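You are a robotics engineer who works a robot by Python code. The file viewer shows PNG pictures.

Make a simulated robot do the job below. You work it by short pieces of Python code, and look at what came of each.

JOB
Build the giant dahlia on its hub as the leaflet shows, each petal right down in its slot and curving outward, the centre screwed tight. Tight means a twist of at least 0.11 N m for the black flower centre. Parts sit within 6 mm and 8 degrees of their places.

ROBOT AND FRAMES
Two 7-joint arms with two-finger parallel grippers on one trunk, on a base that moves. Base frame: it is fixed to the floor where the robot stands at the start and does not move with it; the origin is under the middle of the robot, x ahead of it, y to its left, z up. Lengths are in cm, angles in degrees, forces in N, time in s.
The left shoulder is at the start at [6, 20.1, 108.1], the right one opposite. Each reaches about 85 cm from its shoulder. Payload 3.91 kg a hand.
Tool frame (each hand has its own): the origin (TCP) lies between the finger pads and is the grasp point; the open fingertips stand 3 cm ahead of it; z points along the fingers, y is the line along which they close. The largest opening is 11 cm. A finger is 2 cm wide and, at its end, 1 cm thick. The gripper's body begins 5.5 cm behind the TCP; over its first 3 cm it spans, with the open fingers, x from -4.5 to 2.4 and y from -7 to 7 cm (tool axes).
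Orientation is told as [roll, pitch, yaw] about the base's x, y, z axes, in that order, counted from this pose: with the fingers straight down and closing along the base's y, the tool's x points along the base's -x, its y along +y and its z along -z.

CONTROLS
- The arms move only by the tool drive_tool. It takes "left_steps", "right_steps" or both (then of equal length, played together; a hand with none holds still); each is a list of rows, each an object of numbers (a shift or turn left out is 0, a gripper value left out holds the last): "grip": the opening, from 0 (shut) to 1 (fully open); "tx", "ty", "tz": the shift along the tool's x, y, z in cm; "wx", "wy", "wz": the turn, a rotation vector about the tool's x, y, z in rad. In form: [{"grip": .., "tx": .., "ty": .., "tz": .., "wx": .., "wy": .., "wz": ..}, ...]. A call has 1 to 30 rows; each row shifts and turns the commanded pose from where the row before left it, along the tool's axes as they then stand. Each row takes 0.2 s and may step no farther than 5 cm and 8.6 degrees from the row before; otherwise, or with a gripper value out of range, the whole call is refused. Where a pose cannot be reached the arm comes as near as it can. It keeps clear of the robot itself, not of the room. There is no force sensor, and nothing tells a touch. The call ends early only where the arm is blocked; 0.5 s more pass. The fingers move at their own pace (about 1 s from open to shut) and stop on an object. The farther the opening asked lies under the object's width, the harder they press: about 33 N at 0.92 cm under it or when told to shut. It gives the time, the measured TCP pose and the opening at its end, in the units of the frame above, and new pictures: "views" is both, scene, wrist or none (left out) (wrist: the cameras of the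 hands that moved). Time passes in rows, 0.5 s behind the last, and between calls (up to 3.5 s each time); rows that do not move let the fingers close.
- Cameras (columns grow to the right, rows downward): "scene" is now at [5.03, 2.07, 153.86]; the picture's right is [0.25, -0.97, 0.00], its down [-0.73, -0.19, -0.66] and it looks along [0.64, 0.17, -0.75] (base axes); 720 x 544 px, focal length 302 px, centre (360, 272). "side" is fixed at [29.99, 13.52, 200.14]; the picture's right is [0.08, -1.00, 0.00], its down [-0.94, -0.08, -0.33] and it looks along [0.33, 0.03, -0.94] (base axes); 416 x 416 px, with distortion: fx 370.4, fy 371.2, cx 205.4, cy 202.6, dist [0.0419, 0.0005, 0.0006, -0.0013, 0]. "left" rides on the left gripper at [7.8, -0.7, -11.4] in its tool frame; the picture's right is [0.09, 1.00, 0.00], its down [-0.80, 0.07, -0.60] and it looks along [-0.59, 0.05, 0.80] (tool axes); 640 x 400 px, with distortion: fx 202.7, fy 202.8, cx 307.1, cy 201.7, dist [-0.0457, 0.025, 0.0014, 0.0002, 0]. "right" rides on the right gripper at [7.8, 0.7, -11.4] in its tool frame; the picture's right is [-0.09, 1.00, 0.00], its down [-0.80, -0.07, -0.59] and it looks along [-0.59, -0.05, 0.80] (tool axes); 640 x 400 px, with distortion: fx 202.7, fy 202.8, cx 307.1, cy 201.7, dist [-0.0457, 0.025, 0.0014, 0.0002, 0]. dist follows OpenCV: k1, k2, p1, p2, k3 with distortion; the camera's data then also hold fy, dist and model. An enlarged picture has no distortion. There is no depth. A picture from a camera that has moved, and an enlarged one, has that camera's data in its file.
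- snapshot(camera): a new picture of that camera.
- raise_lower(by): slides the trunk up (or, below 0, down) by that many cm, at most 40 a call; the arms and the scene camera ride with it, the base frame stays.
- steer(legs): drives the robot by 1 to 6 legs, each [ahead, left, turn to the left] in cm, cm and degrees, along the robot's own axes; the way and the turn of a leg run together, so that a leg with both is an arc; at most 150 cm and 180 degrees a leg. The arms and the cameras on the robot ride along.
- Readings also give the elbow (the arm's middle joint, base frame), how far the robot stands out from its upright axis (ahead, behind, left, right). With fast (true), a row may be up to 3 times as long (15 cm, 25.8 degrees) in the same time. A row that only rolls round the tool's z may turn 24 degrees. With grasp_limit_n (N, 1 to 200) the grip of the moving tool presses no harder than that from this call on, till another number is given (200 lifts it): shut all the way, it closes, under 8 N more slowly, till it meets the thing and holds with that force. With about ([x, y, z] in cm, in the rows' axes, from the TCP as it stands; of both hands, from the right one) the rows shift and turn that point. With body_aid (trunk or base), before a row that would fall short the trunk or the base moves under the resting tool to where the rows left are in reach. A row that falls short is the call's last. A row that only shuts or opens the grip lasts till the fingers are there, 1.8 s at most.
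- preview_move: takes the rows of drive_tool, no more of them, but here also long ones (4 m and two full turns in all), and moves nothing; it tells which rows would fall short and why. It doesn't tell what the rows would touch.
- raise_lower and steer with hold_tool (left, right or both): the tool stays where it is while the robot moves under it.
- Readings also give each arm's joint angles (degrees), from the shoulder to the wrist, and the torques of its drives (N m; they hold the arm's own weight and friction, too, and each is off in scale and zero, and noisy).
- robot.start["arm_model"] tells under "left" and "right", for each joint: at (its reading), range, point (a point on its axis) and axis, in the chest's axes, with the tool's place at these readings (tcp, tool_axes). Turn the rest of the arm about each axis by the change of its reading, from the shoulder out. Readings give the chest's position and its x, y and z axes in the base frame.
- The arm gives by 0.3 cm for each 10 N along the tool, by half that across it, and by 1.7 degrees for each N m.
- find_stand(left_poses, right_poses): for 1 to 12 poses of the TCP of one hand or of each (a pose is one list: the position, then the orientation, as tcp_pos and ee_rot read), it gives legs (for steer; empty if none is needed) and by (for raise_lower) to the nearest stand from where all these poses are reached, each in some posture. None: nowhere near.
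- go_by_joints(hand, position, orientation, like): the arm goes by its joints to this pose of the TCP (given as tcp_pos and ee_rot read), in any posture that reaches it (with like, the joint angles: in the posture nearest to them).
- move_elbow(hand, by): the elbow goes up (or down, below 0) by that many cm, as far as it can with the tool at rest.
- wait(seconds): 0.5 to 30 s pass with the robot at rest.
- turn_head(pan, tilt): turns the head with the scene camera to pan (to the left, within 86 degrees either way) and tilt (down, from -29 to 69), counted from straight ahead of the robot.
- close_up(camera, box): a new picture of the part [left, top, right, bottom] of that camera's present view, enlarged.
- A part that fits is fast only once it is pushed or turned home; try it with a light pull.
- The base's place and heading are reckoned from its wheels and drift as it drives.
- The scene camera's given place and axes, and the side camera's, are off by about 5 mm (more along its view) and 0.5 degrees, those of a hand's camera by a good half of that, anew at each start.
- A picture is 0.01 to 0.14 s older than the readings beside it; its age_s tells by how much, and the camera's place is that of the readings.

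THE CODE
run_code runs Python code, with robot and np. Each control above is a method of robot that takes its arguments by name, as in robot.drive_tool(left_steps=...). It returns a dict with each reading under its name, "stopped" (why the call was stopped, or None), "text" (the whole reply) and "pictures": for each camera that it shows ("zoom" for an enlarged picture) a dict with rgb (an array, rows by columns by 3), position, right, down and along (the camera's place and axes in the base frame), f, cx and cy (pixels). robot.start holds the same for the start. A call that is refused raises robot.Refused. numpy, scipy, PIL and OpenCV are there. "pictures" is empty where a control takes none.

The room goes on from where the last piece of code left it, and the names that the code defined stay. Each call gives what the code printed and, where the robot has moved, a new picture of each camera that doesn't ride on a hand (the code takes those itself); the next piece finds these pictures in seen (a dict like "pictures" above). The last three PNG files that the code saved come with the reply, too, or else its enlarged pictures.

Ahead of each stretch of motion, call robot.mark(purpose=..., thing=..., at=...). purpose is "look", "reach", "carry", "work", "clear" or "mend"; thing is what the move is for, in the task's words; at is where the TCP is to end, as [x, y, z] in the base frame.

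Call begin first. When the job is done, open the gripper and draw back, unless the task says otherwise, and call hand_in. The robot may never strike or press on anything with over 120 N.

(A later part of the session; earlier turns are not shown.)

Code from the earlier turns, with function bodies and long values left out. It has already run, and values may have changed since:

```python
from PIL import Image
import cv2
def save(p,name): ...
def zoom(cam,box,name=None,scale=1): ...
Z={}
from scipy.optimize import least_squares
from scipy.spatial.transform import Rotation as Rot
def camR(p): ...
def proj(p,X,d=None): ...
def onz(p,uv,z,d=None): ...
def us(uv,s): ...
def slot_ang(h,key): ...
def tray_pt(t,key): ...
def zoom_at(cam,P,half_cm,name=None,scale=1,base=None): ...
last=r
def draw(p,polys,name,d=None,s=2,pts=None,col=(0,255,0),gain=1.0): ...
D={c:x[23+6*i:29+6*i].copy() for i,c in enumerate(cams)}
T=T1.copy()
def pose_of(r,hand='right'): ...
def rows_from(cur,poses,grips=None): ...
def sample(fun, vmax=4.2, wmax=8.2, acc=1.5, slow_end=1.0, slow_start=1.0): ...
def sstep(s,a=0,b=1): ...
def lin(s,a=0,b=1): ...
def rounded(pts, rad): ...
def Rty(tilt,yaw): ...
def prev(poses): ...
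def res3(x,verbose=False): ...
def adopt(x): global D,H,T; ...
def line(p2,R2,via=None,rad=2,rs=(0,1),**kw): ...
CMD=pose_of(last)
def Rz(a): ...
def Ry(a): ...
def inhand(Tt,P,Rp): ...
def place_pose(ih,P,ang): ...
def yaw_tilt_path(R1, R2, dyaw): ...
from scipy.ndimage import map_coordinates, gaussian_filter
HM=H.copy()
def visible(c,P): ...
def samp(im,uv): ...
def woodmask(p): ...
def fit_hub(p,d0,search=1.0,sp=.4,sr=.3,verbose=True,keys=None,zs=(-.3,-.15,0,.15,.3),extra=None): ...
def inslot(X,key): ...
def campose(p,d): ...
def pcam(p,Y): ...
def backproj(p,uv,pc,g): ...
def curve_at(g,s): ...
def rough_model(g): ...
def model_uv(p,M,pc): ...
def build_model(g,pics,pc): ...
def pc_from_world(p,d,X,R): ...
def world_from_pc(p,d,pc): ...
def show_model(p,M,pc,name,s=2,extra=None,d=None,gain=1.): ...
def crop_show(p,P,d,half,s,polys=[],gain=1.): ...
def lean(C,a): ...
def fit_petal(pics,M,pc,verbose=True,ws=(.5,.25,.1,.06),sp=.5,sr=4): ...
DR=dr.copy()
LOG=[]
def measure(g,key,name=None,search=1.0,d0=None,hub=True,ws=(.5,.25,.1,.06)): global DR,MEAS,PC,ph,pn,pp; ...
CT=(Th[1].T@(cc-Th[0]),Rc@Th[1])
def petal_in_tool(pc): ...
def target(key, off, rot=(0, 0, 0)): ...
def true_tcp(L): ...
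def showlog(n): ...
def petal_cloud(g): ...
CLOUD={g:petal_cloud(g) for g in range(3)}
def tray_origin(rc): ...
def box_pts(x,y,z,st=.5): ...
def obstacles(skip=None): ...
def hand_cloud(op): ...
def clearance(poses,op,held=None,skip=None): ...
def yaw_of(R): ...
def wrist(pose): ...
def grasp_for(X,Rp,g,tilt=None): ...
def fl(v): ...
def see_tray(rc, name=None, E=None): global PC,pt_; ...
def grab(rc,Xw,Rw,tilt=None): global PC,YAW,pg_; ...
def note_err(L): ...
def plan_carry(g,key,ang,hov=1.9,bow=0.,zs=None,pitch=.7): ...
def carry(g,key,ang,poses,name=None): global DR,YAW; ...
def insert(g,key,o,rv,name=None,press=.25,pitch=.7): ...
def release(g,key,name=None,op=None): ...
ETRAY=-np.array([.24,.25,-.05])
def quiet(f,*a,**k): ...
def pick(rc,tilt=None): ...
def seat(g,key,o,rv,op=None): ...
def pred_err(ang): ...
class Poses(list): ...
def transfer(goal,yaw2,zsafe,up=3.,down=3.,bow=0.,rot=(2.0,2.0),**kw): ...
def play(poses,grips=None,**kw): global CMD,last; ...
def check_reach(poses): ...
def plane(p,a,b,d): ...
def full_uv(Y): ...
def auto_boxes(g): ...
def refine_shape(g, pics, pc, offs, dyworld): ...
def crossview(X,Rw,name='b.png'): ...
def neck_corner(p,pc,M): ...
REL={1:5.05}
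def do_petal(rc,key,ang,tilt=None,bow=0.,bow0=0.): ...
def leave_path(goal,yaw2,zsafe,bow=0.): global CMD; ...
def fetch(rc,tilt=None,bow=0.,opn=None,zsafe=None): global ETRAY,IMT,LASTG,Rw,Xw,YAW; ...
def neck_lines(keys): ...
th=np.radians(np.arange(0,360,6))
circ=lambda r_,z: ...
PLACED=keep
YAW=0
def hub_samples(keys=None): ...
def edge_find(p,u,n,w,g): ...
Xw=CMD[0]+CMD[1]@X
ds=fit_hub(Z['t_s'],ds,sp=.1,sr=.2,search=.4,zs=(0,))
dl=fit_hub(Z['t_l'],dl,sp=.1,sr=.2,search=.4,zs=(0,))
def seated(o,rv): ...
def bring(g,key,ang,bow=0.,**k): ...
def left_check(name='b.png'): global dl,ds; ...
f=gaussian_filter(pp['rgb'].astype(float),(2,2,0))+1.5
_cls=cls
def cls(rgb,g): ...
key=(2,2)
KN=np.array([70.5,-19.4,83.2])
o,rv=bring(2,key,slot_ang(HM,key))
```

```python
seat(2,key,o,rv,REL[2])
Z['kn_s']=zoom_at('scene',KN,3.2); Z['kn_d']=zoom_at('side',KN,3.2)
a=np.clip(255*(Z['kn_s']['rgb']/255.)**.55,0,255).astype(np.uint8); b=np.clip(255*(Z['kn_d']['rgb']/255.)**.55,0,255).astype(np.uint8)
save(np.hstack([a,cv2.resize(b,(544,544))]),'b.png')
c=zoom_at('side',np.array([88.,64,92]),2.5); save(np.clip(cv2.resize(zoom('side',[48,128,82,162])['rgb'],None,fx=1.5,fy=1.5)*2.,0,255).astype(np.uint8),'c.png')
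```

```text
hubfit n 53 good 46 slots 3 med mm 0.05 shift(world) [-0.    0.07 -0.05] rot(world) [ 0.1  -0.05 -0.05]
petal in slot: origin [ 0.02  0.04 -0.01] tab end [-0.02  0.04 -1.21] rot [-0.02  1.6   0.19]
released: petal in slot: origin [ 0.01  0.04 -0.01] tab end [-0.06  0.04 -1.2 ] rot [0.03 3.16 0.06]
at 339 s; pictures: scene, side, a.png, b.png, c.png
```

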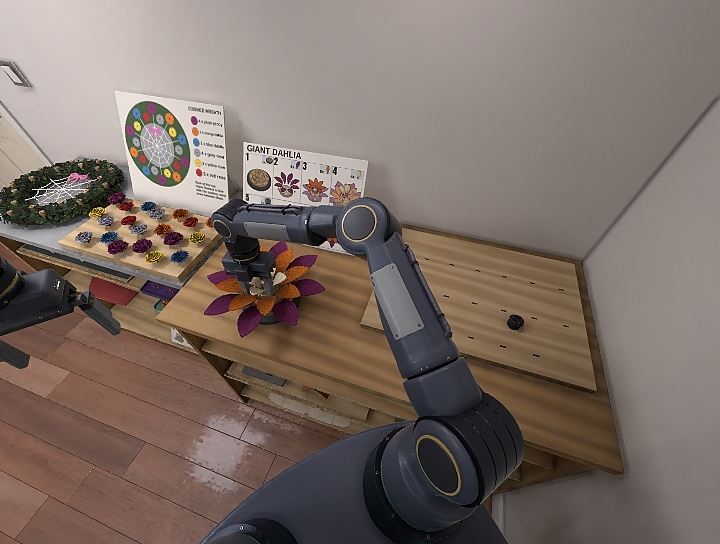

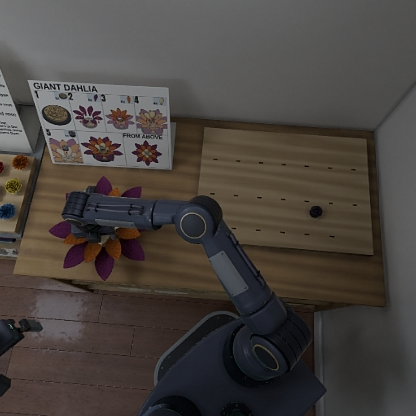

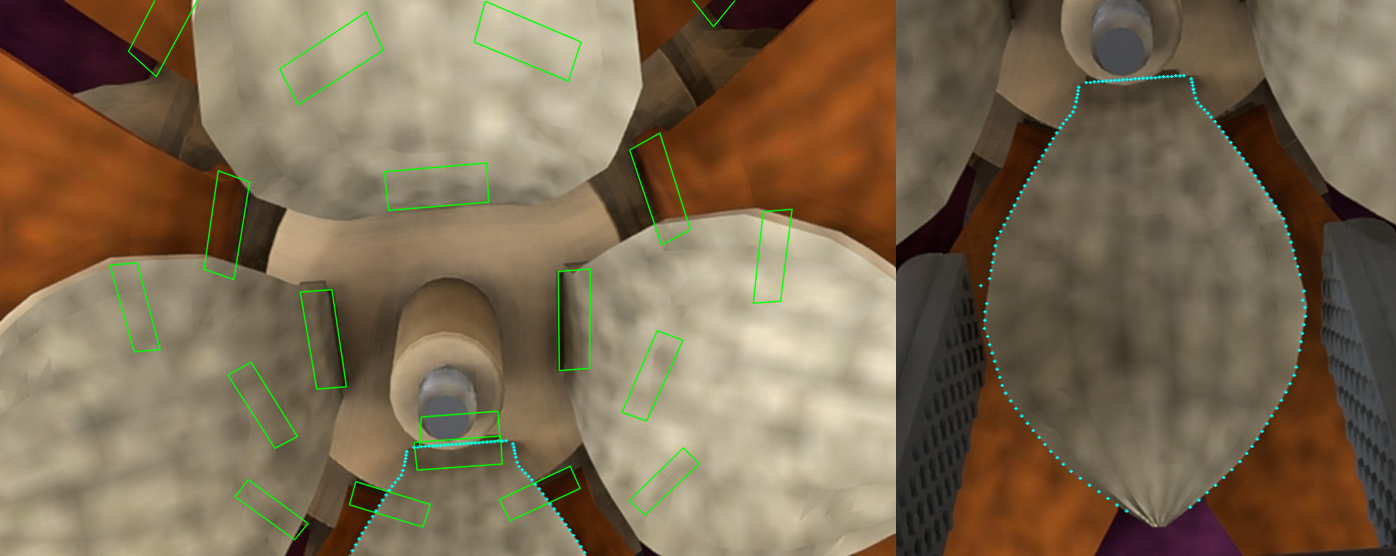

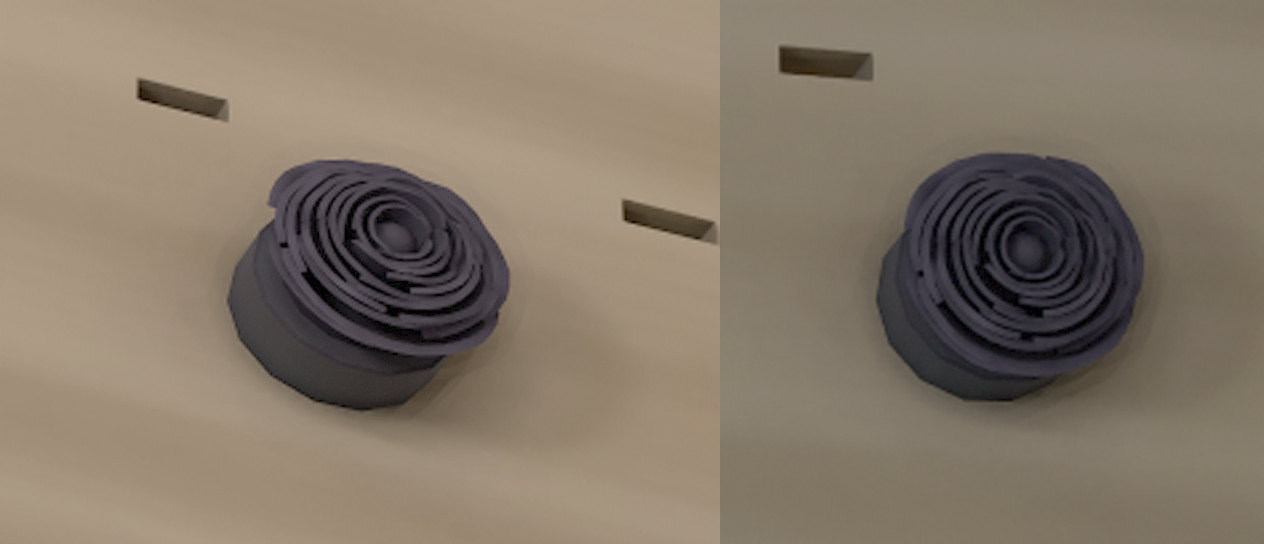

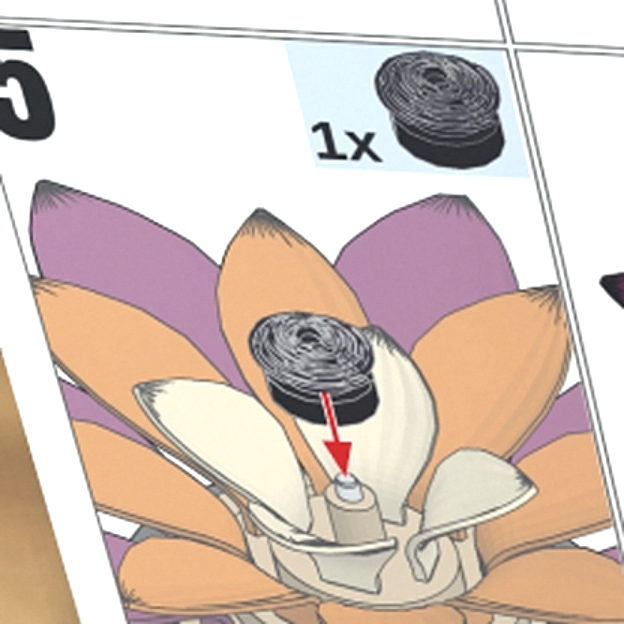

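```python
def circfit(P):
    s=least_squares(lambda c:np.hypot(P[:,0]-c[0],P[:,1]-c[1])-c[2],[*P[:,:2].mean(0),1.7]); return s.x,np.abs(s.fun).max()
ps,pd=Z['kn_s'],Z['kn_d']; sd_=544/416
Pb=np.array([onz(ps,u,T[5],D['scene']) for u in [(228,298),(238,335),(268,372),(312,398),(362,409),(402,402)]]); print('base scene',circfit(Pb))
Pd=np.array([onz(pd,us((u[0]-720,u[1]),sd_),T[5],D['side']) for u in [(877,298),(887,340),(912,375),(960,400),(1008,402),(1050,380)]]); print('base side',circfit(Pd))
print('slots',onz(ps,(183,99),T[5],D['scene']),onz(pd,us((826-720,63),sd_),T[5],D['side']),tray_pt(T,('b',1,4))+[.25,0,0])
for h in (1.0,1.2,1.4,1.6): print('cyl top',h,circfit(np.array([onz(ps,u,T[5]+h,D['scene']) for u in [(255,290),(290,335),(345,365),(395,373),(430,368),(252,250)]])))
for h in (2.0,2.3,2.6):
    print('rim',h,circfit(np.array([onz(ps,u,T[5]+h,D['scene']) for u in [(268,203),(290,170),(335,160),(440,184),(490,225),(510,280),(495,332),(440,355),(370,340),(300,292),(272,235)]])),circfit(np.array([onz(pd,us((u[0]-720,u[1]),sd_),T[5]+h,D['side']) for u in [(905,235),(930,178),(1005,153),(1085,165),(1130,205),(1143,265),(1118,335),(1040,375),(960,352),(918,300)]])))
for h in (2.4,2.7,3.0): print('bud',h,onz(ps,(398,228),T[5]+h,D['scene']),onz(pd,us((1027-720,244),sd_),T[5]+h,D['side']))
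# room inside the cream petals: smallest radius of any cream point against height
P=CLOUD[2]@Ry(3.3).T+[2.02,0,HM[8]]
for z in np.arange(88.2,91.6,.3):
    m=np.abs(P[:,2]-z)<.15
    if m.any(): print(round(z,1),np.hypot(P[m,0],P[m,1]).min().round(2),end=' | ')
```

```text
base scene (array([ 70.52, -19.55,   1.67]), np.float64(0.009275619055844286))
base side (array([ 70.47, -19.62,   1.62]), np.float64(0.009377537754085452))
slots [ 74.44 -17.08  81.65] [ 74.51 -17.21  81.65] [ 74.47 -16.99  81.65]
cyl top 1.0 (array([ 70.66, -19.59,   1.71]), np.float64(0.030489343226036025))
cyl top 1.2 (array([ 70.51, -19.51,   1.7 ]), np.float64(0.03040305797471321))
cyl top 1.4 (array([ 70.36, -19.44,   1.7 ]), np.float64(0.03031677270109845))
cyl top 1.6 (array([ 70.21, -19.37,   1.69]), np.float64(0.03023048745519441))
rim 2.0 (array([ 70.72, -19.75,   1.91]), np.float64(0.06994985719698676)) (array([ 70.67, -19.83,   1.92]), np.float64(0.1081885131151441))
rim 2.3 (array([ 70.49, -19.63,   1.91]), np.float64(0.06964865662825304)) (array([ 70.57, -19.75,   1.91]), np.float64(0.10791043999159933))
rim 2.6 (array([ 70.26, -19.52,   1.9 ]), np.float64(0.06934745605603188)) (array([ 70.47, -19.66,   1.91]), np.float64(0.10763236686202204))
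bud 2.4 [ 70.97 -19.73  84.05] [ 70.8  -19.76  84.05]
bud 2.7 [ 70.73 -19.62  84.35] [ 70.7  -19.67  84.35]
bud 3.0 [ 70.5  -19.5   84.65] [ 70.59 -19.59  84.65]
88.2 2.38 | 88.5 2.46 | 88.8 2.55 | 89.1 2.64 | 89.4 2.95 | 89.7 3.3 | 90.0 3.47 | 90.3 4.12 | 90.6 4.57 | 90.9 5.53 |
at 339 s; pictures: none, as the robot has not moved
```

```python
HL=[L for L in LOG if 'ang' in L]
A=[];b=[];A2=[];b2=[]
for L in HL:
    p,R=true_tcp(L); A.append(np.c_[np.eye(3),L['cmd'][1]]); b.append(p-L['cmd'][0]); b2.append(np.degrees(Rot.from_matrix(R@L['cmd'][1].T).as_rotvec()))
for nm,sl in [('all',slice(0,99)),('late',slice(8,99))]:
    AA=np.vstack(A[sl]); x=np.linalg.lstsq(np.vstack([AA,np.eye(6)*.1]),np.r_[np.concatenate(b[sl]),np.zeros(6)],rcond=None)[0]; print(nm,'world',x[:3],'tool',x[3:],'rms',(AA@x-np.concatenate(b[sl])).reshape(-1,3).std(0))
    xr=np.linalg.lstsq(np.vstack([AA,np.eye(6)*.1]),np.r_[np.concatenate(b2[sl]),np.zeros(6)],rcond=None)[0]; print('  rot world',xr[:3],'tool',xr[3:])
EW,ET=x[:3],x[3:]
for L,a_,b_ in list(zip(HL,A,b))[8:]: print(round(L['ang']),(b_-a_@x).round(2),end='; ')
print(); print(last['right_joint angles'],YAW)
```

```text
all world [0.08 0.08 0.23] tool [0.5  0.2  0.05] rms [0.1  0.09 0.1 ]
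  rot world [0.17 0.04 0.01] tool [0.03 0.14 0.12]
late world [0.14 0.1  0.16] tool [ 0.48  0.19 -0.06] rms [0.06 0.08 0.07]
  rot world [0.15 0.1  0.18] tool [0.08 0.09 0.35]
-102 [-0.02 -0.13 -0.11]; 213 [-0.05  0.06  0.02]; 168 [0.05 0.01 0.06]; 123 [-0.07  0.08 -0.02]; 78 [-0.07 -0.09  0.14]; 33 [-0.01 -0.07 -0.06]; -12 [ 0.1   0.02 -0.  ]; -57 [-0.05  0.13 -0.03]; -79 [0.09 0.03 0.01]; 11 [ 0.07 -0.03  0.06]; 101 [-0.02 -0.07  0.01]; 191 [-0.01  0.06 -0.08]; 
[-3.6, 70.2, 35.5, 54.4, -49.3, 78.4, -106.9] 191.58658103084002
at 339 s; pictures: none, as the robot has not moved
```

```python
print(last['time_s'],last['right_tcp_pos'],last['right_opening'],CMD[0],YAW,len(PLACED))
AX=np.array([-.46,-.165])   # roll axis in my tool frame
KC=np.array([70.21,-19.16,85.85]); pre=(KC+[0,0,2.8],Rty(0,95))
LASTG=2; poses=leave_path(pre,95,CMD[0][2]+5.8); cl=clearance(poses,5.3); print(cl.round(1)); check_reach(poses); assert cl[3:].min()>.6
robot.mark(purpose='reach',thing='black flower centre',at=fl(KC))
r=play(poses); YAW=95
def gam(im,g=.6): return np.clip(255*(im/255.)**g,0,255).astype(np.uint8)
pk=zoom('right',[245,120,375,201]); q=dict(pk); q['rgb']=gam(pk['rgb']); save(cv2.resize(q['rgb'],None,fx=1.6,fy=1.6,interpolation=cv2.INTER_CUBIC),'a.png')
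Z['fl1']=zoom('side',[45,170,165,290],'b.png',2)
```

```text
338.9 [54.42, 47.18, 91.93] 5.27 [54.56 47.26 91.72] 191.58658103084002 20
[ 0.3  0.3  1.8  3.5  3.8  4.   4.7  6.6  8.1 11.4 15.6 20.1 20.7 17.1 14.  11.5 10.2  7.7  4.3  2.3  1.5]
t 344.1 rows [21] pos [ 70.14 -19.26  88.74] rot [0.0, -0.1, 95.2] err [-0.07 -0.1   0.09] [0.1  0.01 0.2 ] open 5.27 q [73.4, 24.7, 12.4, 96.9, -21.0, 42.6, -99.7] tau [-1.85, -14.44, 1.99, -4.12, -0.17, -0.16, 0.12]
at 344 s; pictures: scene, side, a.png, b.png
```

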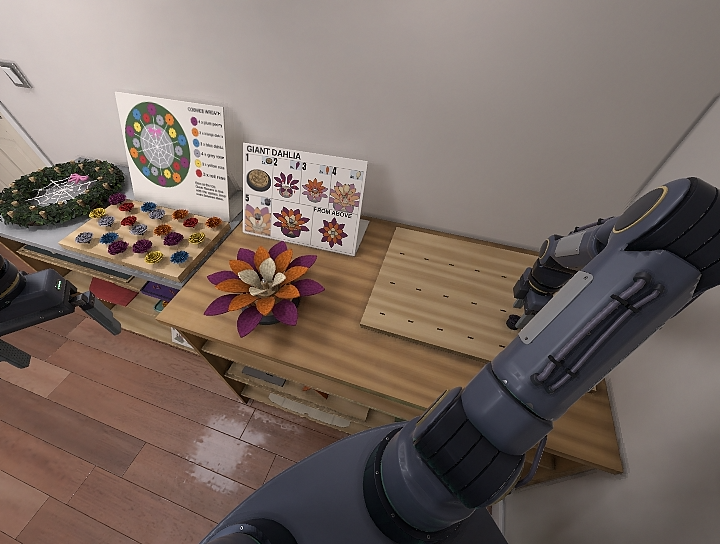

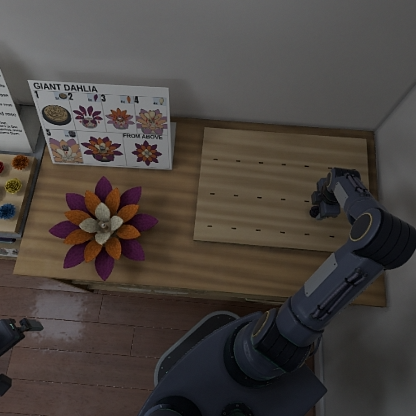

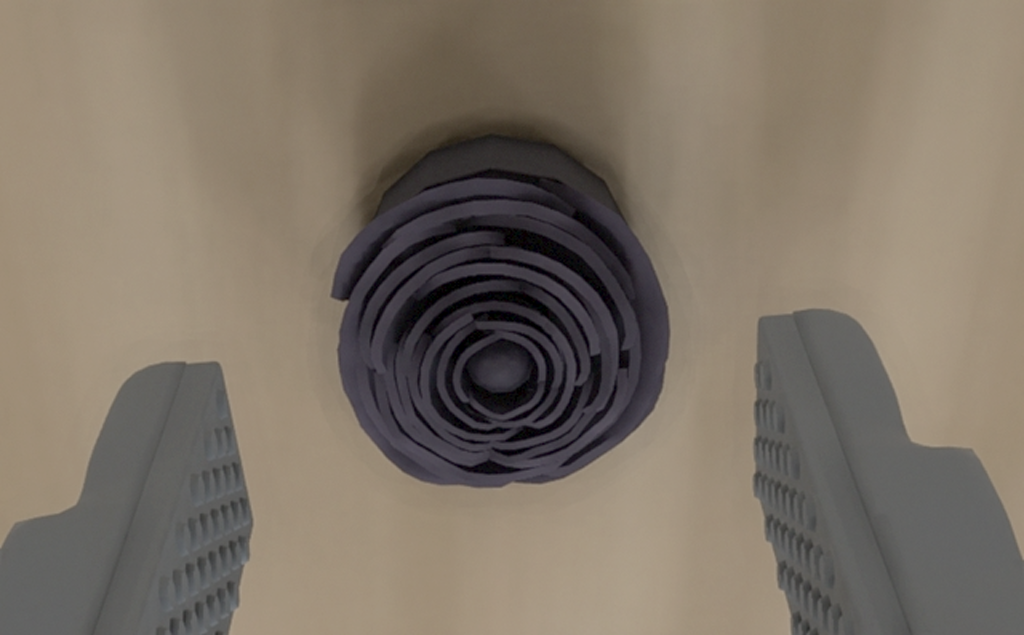

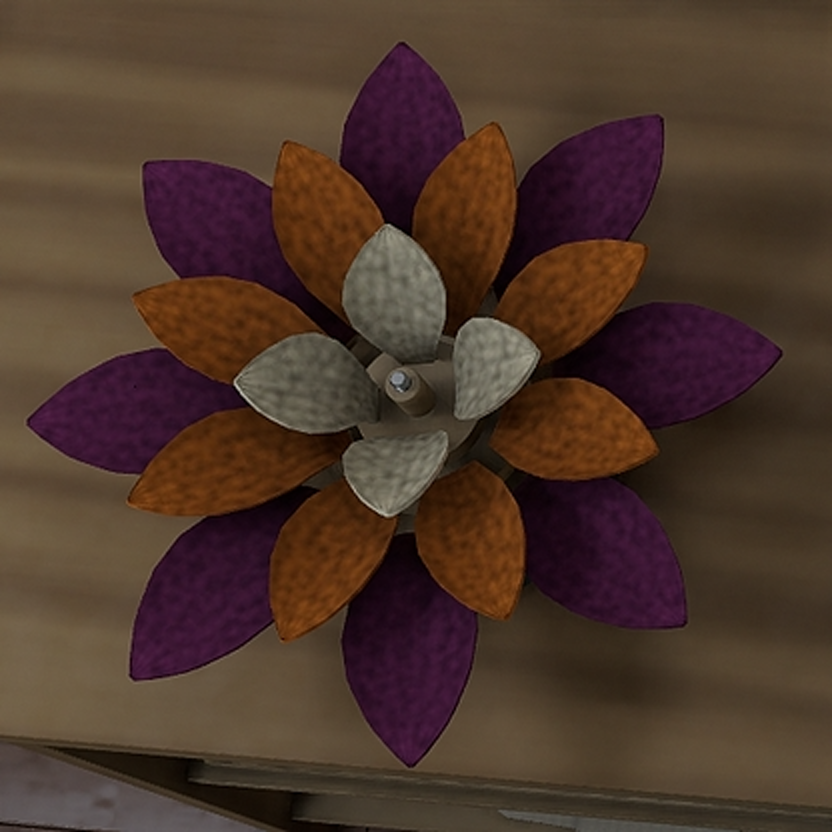

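```python
def tool_on_z(p,uv,zt):
    v=CT[1].T@np.array([(uv[0]-p['cx'])/p['f'],(uv[1]-p['cy'])/p['f'],1.]); return CT[0]+v*(zt-CT[0][2])/v[2]
pwide=zoom('right',[170,20,450,195])
gl=gaussian_filter(pwide['rgb'].astype(float).mean(2),1); mask=(gl<.62*gaussian_filter(gl,14)).astype(np.uint8)
n,lab,st,cen=cv2.connectedComponentsWithStats(mask)
for zt in (7.0,7.2,7.4):
    S=np.array([tool_on_z(pwide,cen[i],zt)[:2] for i in range(1,n) if 120<st[i,4]<1200 and max(st[i,2],st[i,3])<70]); 
    print(zt,S.round(2).tolist())
    print('   knob',circfit(np.array([tool_on_z(pk,us(u,1.6),zt) for u in [(385,192),(430,152),(492,135),(556,146),(605,181)]])),'bud',tool_on_z(pk,us((499,366),1.6),zt-2.6)[:2])
save(pwide,'a.png')
```

```text
7.0 [[5.56, -3.45], [4.55, 7.88], [-0.78, -1.14], [-0.81, -0.33], [-1.78, -0.18], [-3.36, 7.18]]
   knob (array([-0.32, -0.06,  1.7 ]), np.float64(0.003245530083063386)) bud [-0.3  -0.07]
7.2 [[5.54, -3.49], [4.52, 7.97], [-0.87, -1.16], [-0.9, -0.34], [-1.88, -0.19], [-3.48, 7.26]]
   knob (array([-0.41, -0.06,  1.72]), np.float64(0.003281061272932373)) bud [-0.4  -0.08]
7.4 [[5.52, -3.54], [4.48, 8.05], [-0.96, -1.18], [-0.99, -0.34], [-1.99, -0.19], [-3.6, 7.33]]
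   knob (array([-0.49, -0.07,  1.74]), np.float64(0.003316592503188165)) bud [-0.5  -0.09]
at 344 s; pictures: a.png
```

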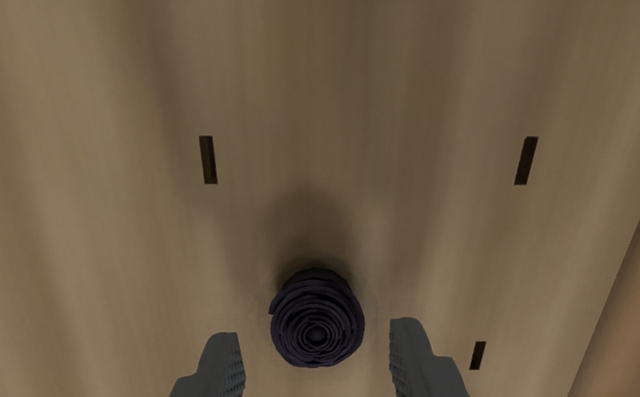

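```python
pg=CMD[0]+CMD[1]@[.04,.1,2.82]; d=pg-CMD[0]
r=play(line(pg,CMD[1],via=[CMD[0]+[d[0],d[1],-.9]],rad=.6,vmax=2,acc=.8))
k0=zoom('right',[245,140,375,221])
r=play([CMD],[0.0],grasp_limit_n=9)
k1=zoom('right',[245,140,375,221])
save(cv2.resize(np.hstack([gam(k0['rgb'])[:,80:560],gam(k1['rgb'])[:,80:560]]),None,fx=1.5,fy=1.5,interpolation=cv2.INTER_CUBIC),'a.png')
```

```text
t 345.3 rows [4] pos [ 70.   -19.34  85.73] rot [0.0, -0.2, 95.2] err [-0.11 -0.13 -0.1 ] [0.2  0.02 0.2 ] open 5.27 q [73.1, 28.3, 11.1, 97.3, -22.4, 38.7, -98.7] tau [-2.06, -15.38, 2.17, -3.83, -0.14, -0.13, 0.1]
t 347.1 rows [1] pos [ 69.97 -19.38  85.85] rot [0.0, -0.2, 95.2] err [-0.14 -0.17  0.02] [0.2  0.02 0.2 ] open 3.39 q [73.3, 28.3, 11.2, 97.1, -22.3, 38.9, -98.9] tau [-1.59, -15.82, 2.93, -3.51, 0.0, -0.13, 0.02]
at 347 s; pictures: scene, side, a.png
```

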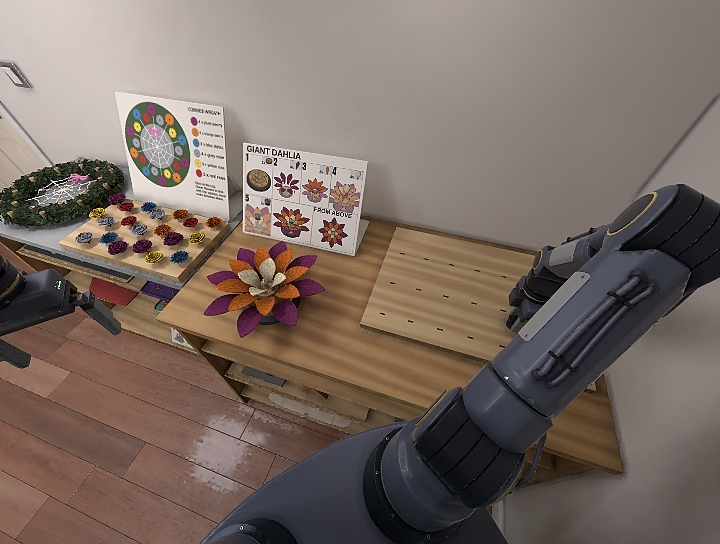

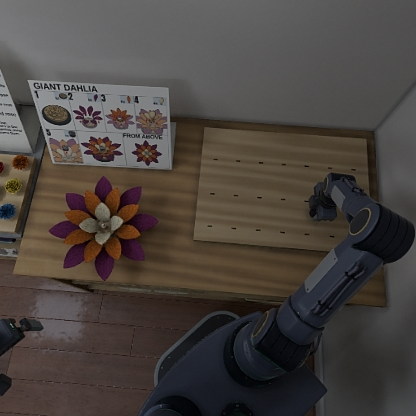

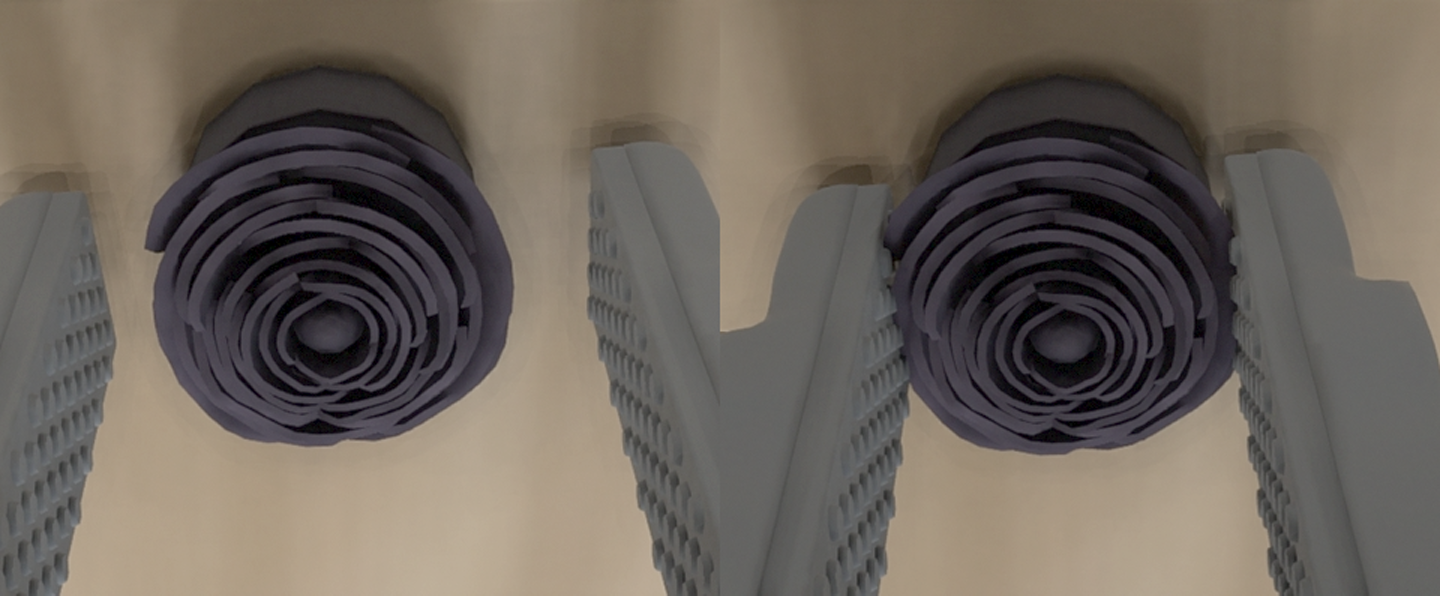

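```python
def knob_from(p,verts,bud,z0=4.4):
    def f(x):
        P=np.array([tool_on_z(p,u,x[2]) for u in verts]); b=tool_on_z(p,bud,x[2]-2.6)
        return np.r_[(np.hypot(P[:,0]-x[0],P[:,1]-x[1])-1.72)/.01,(b[:2]-x[:2])/.04,(x[2]-z0)/.08]
    return least_squares(f,[-.45,-.16,z0]).x
cv_=lambda u,x0:us((u[0]-x0,u[1]),1.5)+[80,0]
print('before',knob_from(k0,[cv_(u,0) for u in [(206,125),(254,82),(320,66),(391,80),(444,120)]],cv_((327,329),0)))
KH=knob_from(k1,[cv_(u,720) for u in [(944,130),(993,87),(1056,72),(1128,86),(1180,126)]],cv_((1063,336),720)); print('held',KH)
CENTRE_IN_TRAY=False
CLOUD[3]=np.array([[rr*np.cos(a),rr*np.sin(a),z] for a in np.radians(np.arange(0,360,15)) for rr,z in [(1.7,0),(1.7,.6),(1.7,1.2),(1.9,2.3),(1.,0)]])
HUBC=np.array([HM[0],HM[1]]); ZTOP=HM[8]+3.8; ZSEAT=HM[8]+2.8
Y0=235.5; R2=Rot.from_rotvec(-np.radians([.15,.1,0])).as_matrix()@Rty(0,Y0)
p2=np.r_[HUBC,ZTOP+.6]-EW-R2@(KH+ET)
poses=transfer((p2,R2),Y0,93.2+KH[2],up=4,down=2.5,rot=(4,1.5),slow_start=.8,slow_end=.6)
cl=clearance(poses,3.4,(3,KH,np.diag([1.,-1,-1]))); print(p2,cl.round(1)); check_reach(poses); assert cl[2:-3].min()>1
robot.mark(purpose='carry',thing='black flower centre',at=fl(p2-[0,0,.6]))
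r=play(poses); YAW=Y0
def views(name='a.png',polys=None):
    global VL,VS,VR
    C=np.r_[HUBC,89.3]; VL=zoom_at('left',C,5); VS=zoom_at('scene',C,9); VR=zoom('right',[225,105,395,211])
    pol=polys or []
    _,j1=crop_show(VS,C,ds,75,3.6,pol,gain=1.5); _,j2=crop_show(VL,C,dl,110,540/220,pol,gain=1.5)
    j3=cv2.resize(gam(VR['rgb'],.75),(870,540),interpolation=cv2.INTER_CUBIC)[:,150:720]
    save(np.hstack([j1,j2,j3]),name)
views()
```

```text
before [-0.42 -0.33  4.38]
held [-0.51 -0.15  4.38]
[58.41 48.07 94.14] [11.8 11.8 11.8 12.1 14.2 18.6 23.2 27.8 26.1 22.8 19.7 16.1 12.7  9.4  6.6  5.3  4.3  3.1  2.2  2.2  2.5  1.2  0.5]
t 352.8 rows [23] pos [58.1  47.96 94.41] rot [0.1, 0.1, -124.7] err [-0.31 -0.11  0.27] [ 0.18 -0.04 -0.2 ] open 3.39 q [-3.3, 71.0, 39.5, 48.2, -56.5, 82.4, -153.0] tau [-7.01, -19.33, 5.01, -3.24, -0.04, -0.17, 0.14]
at 353 s; pictures: scene, side, a.png
```

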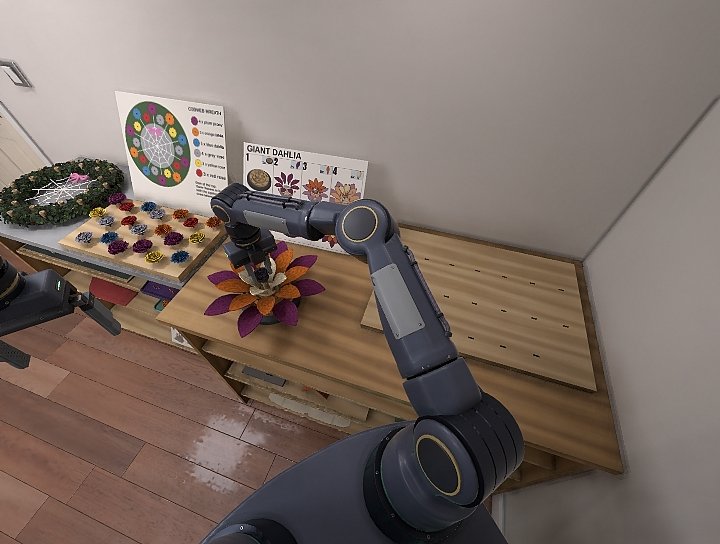

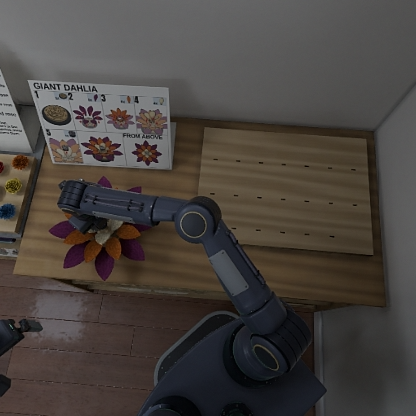

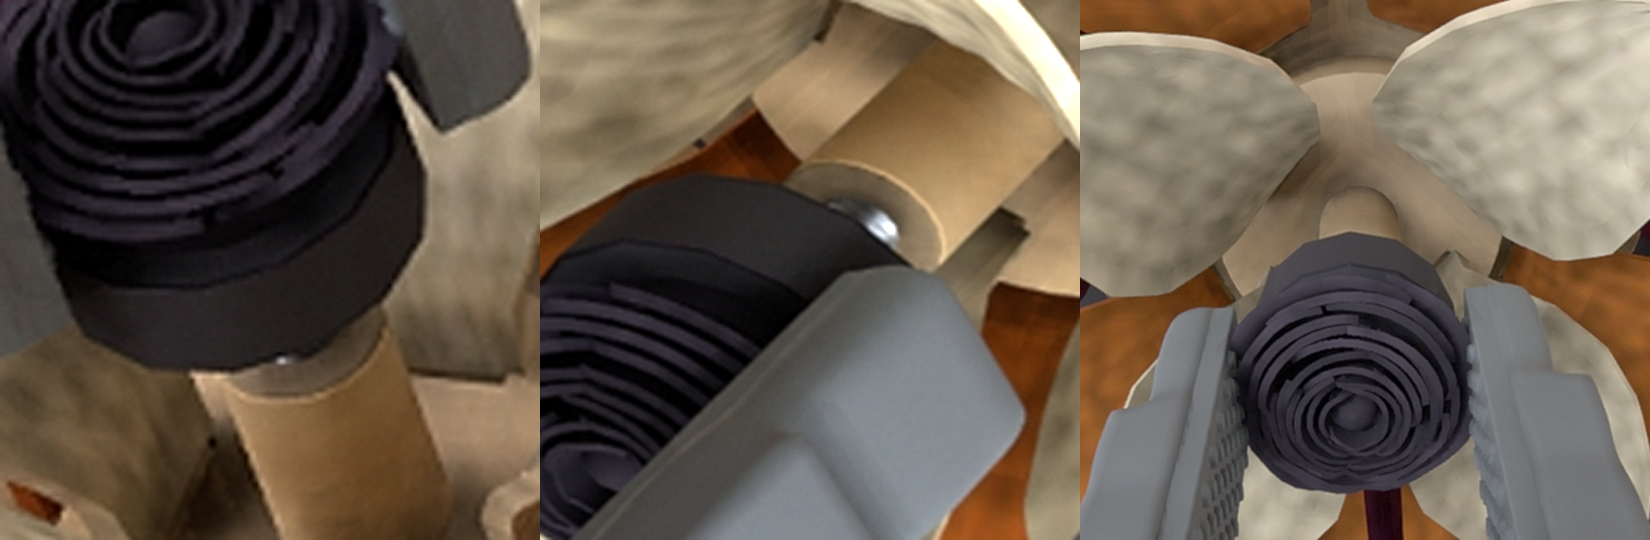

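```python
def circle_edges(p,d,C,rad,pol,w,test,amin=None):
    # edges of a level circle, on the half that faces the camera; pol=+1: brighter outside
    c=np.array(p['position']); az=np.arctan2(c[1]-C[1],c[0]-C[0]); a=az+np.radians(np.arange(-80,81,2.5)); U=np.c_[np.cos(a),np.sin(a),0*a]
    P=C+U*rad; u=proj(p,P,d); t=proj(p,P+np.c_[-U[:,1],U[:,0],0*a]*.03,d)-u; t/=np.linalg.norm(t,axis=1)[:,None]; n=np.c_[t[:,1],-t[:,0]]; n*=np.sign(((proj(p,P+U*.05,d)-u)*n).sum(1))[:,None]
    im=gaussian_filter(p['rgb'].astype(float),(.7,.7,0)); ppc=p['f']/np.dot(C-c,p['along']); ss=np.arange(-w*ppc,w*ppc,.2); pr=u[:,None]+n[:,None]*ss[None,:,None]
    S=lambda q:np.stack([samp(im[...,k],q) for k in range(3)],-1)
    gr=pol*(S(pr+n[:,None])-S(pr-n[:,None]))[...,0]*test(S(pr-n[:,None]*2.5),S(pr+n[:,None]*2.5)); j=gr.argmax(1); ok=(gr.max(1)>8)&(j>0)&(j<len(ss)-1)
    return U[ok],(u+n*ss[j][:,None])[ok],n[ok],ppc
knobtest=lambda i,o:(i[...,0]<85)&(i[...,2]>.85*i[...,0])&(o[...,2]<.88*o[...,0])
def fit_knob(C0,use,ws=(.3,.15,.08)):
    C=np.array(C0,float)
    for w in ws:
        E=[(p,d)+circle_edges(p,d,C,1.69,1,w,knobtest) for p,d in use]
        raw=lambda C:np.concatenate([((proj(p,C+U*1.69,d)-e)*n).sum(1)/ppc/.025 for p,d,U,e,n,ppc in E if len(U)])
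        s=least_squares(lambda C:np.r_[(lambda r:np.sign(r)*np.sqrt(np.log1p(r*r)))(raw(C)),(C-C0)/.3],C); C=s.x
    print('knob-post',C-np.r_[HUBC,ZSEAT],'n',[len(e[2]) for e in E],'med',(np.median(np.abs(raw(C)))*.025).round(3)); return C
def cam_pred():
    Rt_=Rot.from_rotvec(np.radians([.15,.1,.18])).as_matrix()@CMD[1]@Rot.from_rotvec(np.radians([.08,.09,.35])).as_matrix(); ptrue=CMD[0]+EW+CMD[1]@ET
    c=ptrue+Rt_@CT[0]; Rc=CT[1]@Rt_.T; return np.r_[camR(VR)@(c-VR['position']),Rot.from_matrix(Rc@camR(VR).T).as_rotvec()]
ds=fit_hub(VS,ds,sp=.06,sr=.03,search=.15,zs=(0,)); dl=fit_hub(VL,dl,sp=.06,sr=.03,search=.15,zs=(0,))
dr=fit_hub(VR,cam_pred(),sp=.2,sr=.2,search=.3,zs=(-.15,0,.15))
c,Rc=campose(VR,dr); Kr=c+Rc.T@CT[1]@(KH-CT[0]); print('by hand camera',Kr-np.r_[HUBC,ZSEAT])
K=fit_knob(Kr,[(VS,ds),(VL,dl)]); K=fit_knob(K,[(VS,ds),(VL,dl),(VR,dr)])
def ring(C,r_): return np.c_[C[0]+r_*np.cos(th),C[1]+r_*np.sin(th),np.full(len(th),C[2])]
def show_knob(K,name='a.png',d_r=None):
    pol=[ring(K,1.69),circ(.8,ZSEAT),circ(2.945,HM[8])]; C=np.r_[HUBC,89.3]
    _,j1=crop_show(VS,C,ds,75,3.2,pol,gain=1.5); _,j2=crop_show(VL,C,dl,110,480/220,pol,gain=1.5)
    q=dict(VR); q['rgb']=gam(VR['rgb'],.75); j3=draw(q,pol+[circ(.8,HM[8])],None,dr if d_r is None else d_r,480/397)[:480,130:640]
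    save(np.hstack([j1[:480],j2[:480],j3]),name)
show_knob(K)
```

```text
hubfit n 55 good 40 slots 2 med mm 0.14 shift(world) [-0.   -0.    0.01] rot(world) [ 0.  0. -0.]
hubfit n 73 good 68 slots 2 med mm 0.07 shift(world) [-0.01 -0.01  0.03] rot(world) [-0.01  0.   -0.  ]
hubfit n 20 good 16 slots 1 med mm 0.2 shift(world) [-0.31 -0.24 -0.36] rot(world) [-0.03  0.03 -0.01]
by hand camera [-0.33 -0.22  1.24]
knob-post [-0.03 -0.11  1.25] n [3, 8] med 0.012
knob-post [-0.19 -0.06  1.82] n [25, 21, 64] med 0.014
at 353 s; pictures: a.png
```

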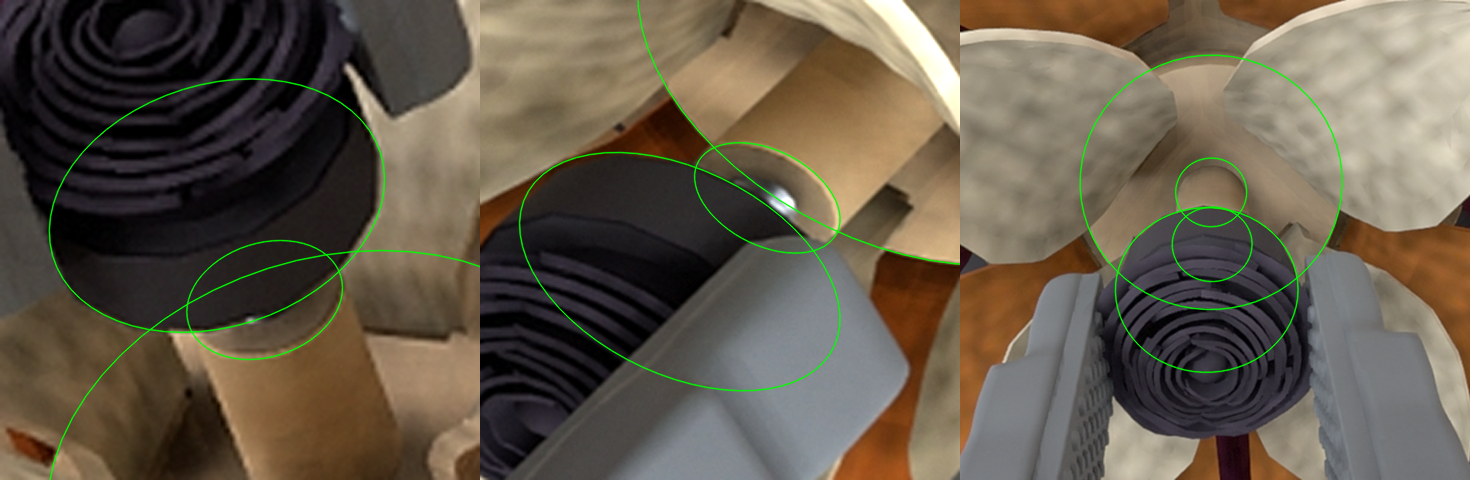

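```python
cvr=lambda u:us((u[0]-1080+150,u[1]),870/640)
tierpts=[cvr(u) for u in [(1320,77),(1350,72),(1380,75),(1222,268),(1232,295),(1502,240),(1492,278)]]; postpts=[cvr(u) for u in [(1358,186),(1331,197),(1385,197)]]
d0=cam_pred()
def f(d):
    a=[np.hypot(*(onz(VR,u,HM[8],d)[:2]-HUBC))-2.945 for u in tierpts]+[np.hypot(*(onz(VR,u,HM[8],d)[:2]-HUBC))-.8 for u in postpts]
    return np.r_[np.array(a)/.025,(d-d0)[:3]/.15,np.degrees(d-d0)[3:]/.2]
s=least_squares(f,d0); dr=s.x; print(s.fun.round(1))
c,Rc=campose(VR,dr); Kr=c+Rc.T@CT[1]@(KH-CT[0]); print('by hand camera',Kr-np.r_[HUBC,ZSEAT])
K=fit_knob(K,[(VS,ds),(VL,dl)],ws=(.15,.08)); K=fit_knob(K,[(VS,ds),(VL,dl),(VR,dr)],ws=(.2,.12,.08)); show_knob(K)
```

```text
[ 0.3  0.5 -0.7 -0.9  2.7 -0.4  2.1  1.3  0.3  0.6 -0.4 -0.5  3.5 -0.2  0.2  0. ]
by hand camera [-0.22 -0.11  1.13]
knob-post [-0.1   0.06  1.69] n [24, 24] med 0.01
knob-post [-0.09  0.05  1.68] n [25, 24, 64] med 0.011
at 353 s; pictures: a.png
```

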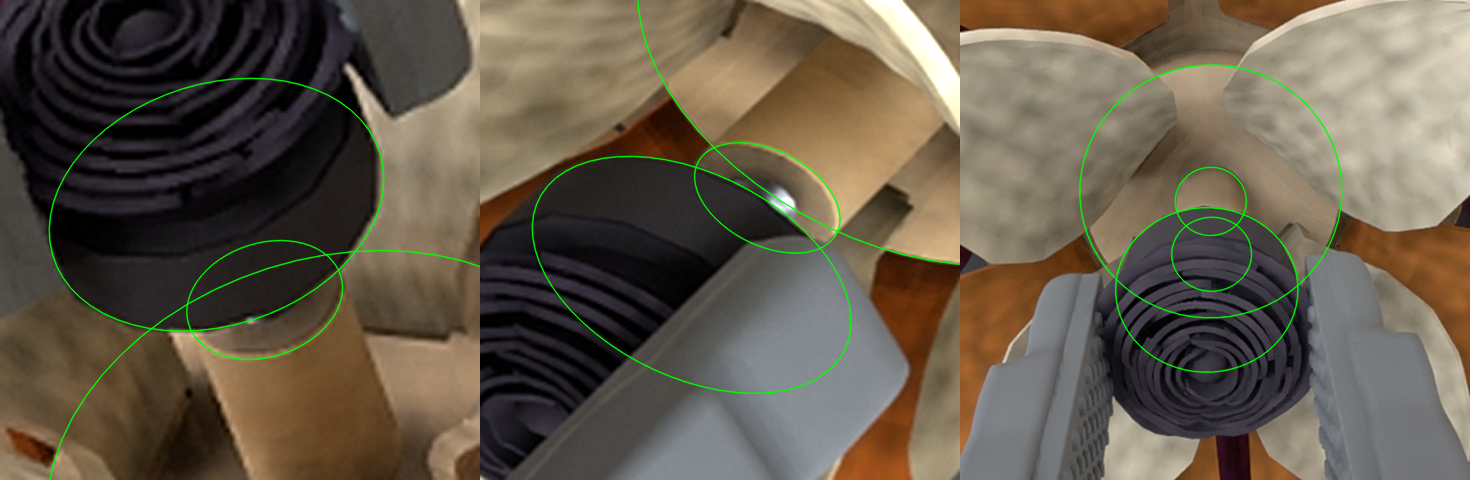

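```python
off=K-np.r_[HUBC,ZSEAT]; p0=CMD[0].copy(); ZC0=p0[2]-off[2]   # commanded z at which the centre would be seated
dxy=np.r_[-off[:2]*.8,0]
r=play([(p0+dxy*a-[0,0,z],CMD[1]) for a,z in ((.7,.2),(1,.45),(1,.7),(1,.85),(1,.93))])
def look(K0,name='a.png',ws=(.3,.15,.08)):
    global VL,VS,VR,K,dr,ds,dl
    C=np.r_[HUBC,89.3]; VL=zoom_at('left',C,5); VS=zoom_at('scene',C,9); VR=zoom('right',[225,105,395,211])
    K=fit_knob(K0,[(VS,ds),(VL,dl)],ws=ws); dr=cam_pred(); show_knob(K,name); return K
K=look(np.r_[HUBC,ZSEAT+.85])
```

```text
t 354.2 rows [5] pos [58.26 47.88 93.35] rot [0.1, 0.1, -124.7] err [-0.22 -0.15  0.14] [ 0.18 -0.04 -0.2 ] open 3.39 q [-2.9, 71.6, 39.1, 48.3, -56.7, 81.5, -153.1] tau [-6.85, -18.96, 4.86, -3.19, -0.15, -0.16, 0.09]
knob-post [ 0.1  -0.01  0.81] n [8, 19] med 0.01
at 354 s; pictures: scene, side, a.png
```

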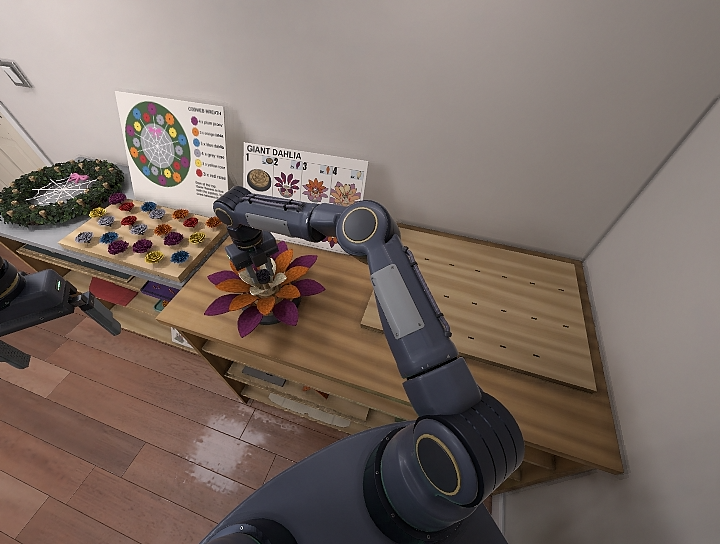

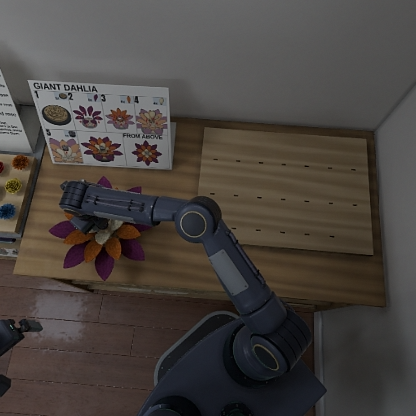

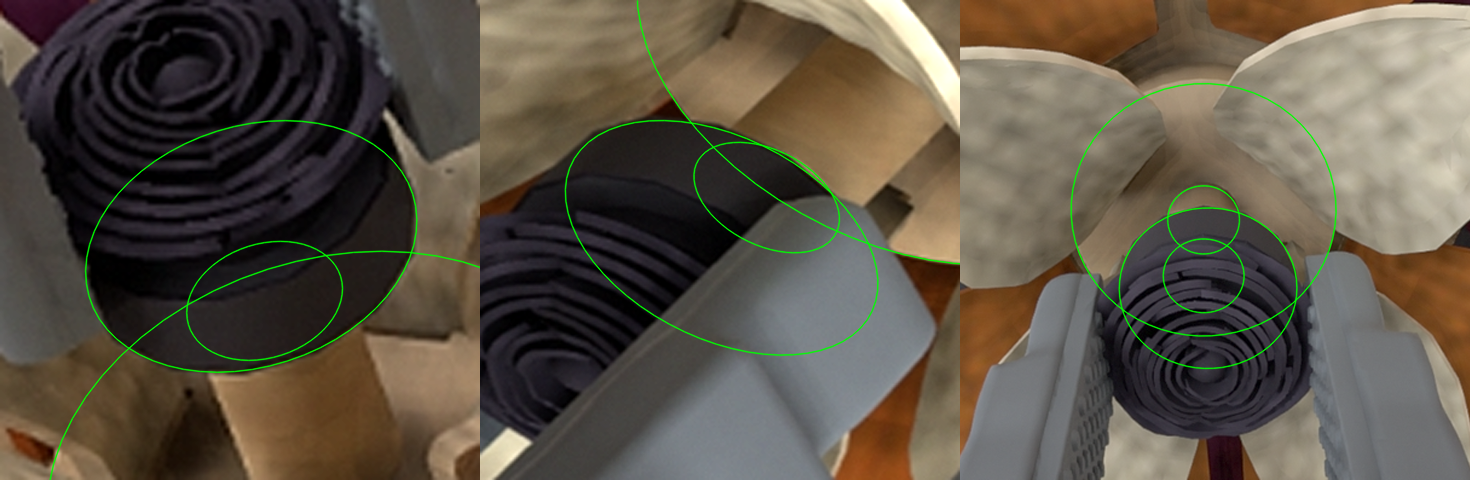

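```python
robot.mark(purpose='work',thing='black flower centre',at=fl([CMD[0][0],CMD[0][1],ZC0]))
p0=CMD[0].copy(); r=play([(p0-[0,0,z],CMD[1]) for z in (.15,.28)])
def kz(K0z,ws=(.25,.12,.08),quiet_=False):
    # height of the centre's foot, taking it to be on the screw's axis
    out=[]
    for p,d in [(VS,ds),(VL,dl)]:
        z=ZSEAT+K0z
        for w in ws:
            U,e,n,ppc=circle_edges(p,d,np.r_[HUBC,z],1.69,1,w,knobtest)
            if len(U)<3: break
            z=least_squares(lambda z:((proj(p,np.r_[HUBC,z[0]]+U*1.69,d)-e)*n).sum(1)/ppc/.025,[z],loss='cauchy').x[0]
        out.append((round(z-ZSEAT,2),len(U)))
    print('foot above seat (scene, left)',out,'commanded',round(CMD[0][2]-ZC0,2)); return out
K=look(np.r_[HUBC,ZSEAT+.55]); _=kz(.55)
```

```text
t 354.8 rows [2] pos [58.22 48.1  93.21] rot [0.1, 0.2, -124.5] err [-0.26  0.07  0.28] [ 0.26 -0.1   0.  ] open 3.39 q [-2.9, 71.8, 39.1, 48.3, -56.7, 81.3, -153.1] tau [-6.66, -18.98, 4.36, -3.99, -0.33, -0.1, 0.01]
knob-post [0.08 0.28 0.53] n [2, 18] med 0.012
foot above seat (scene, left) [(np.float64(0.74), 3), (np.float64(0.7), 14)] commanded 0.47
at 355 s; pictures: scene, side, a.png
```

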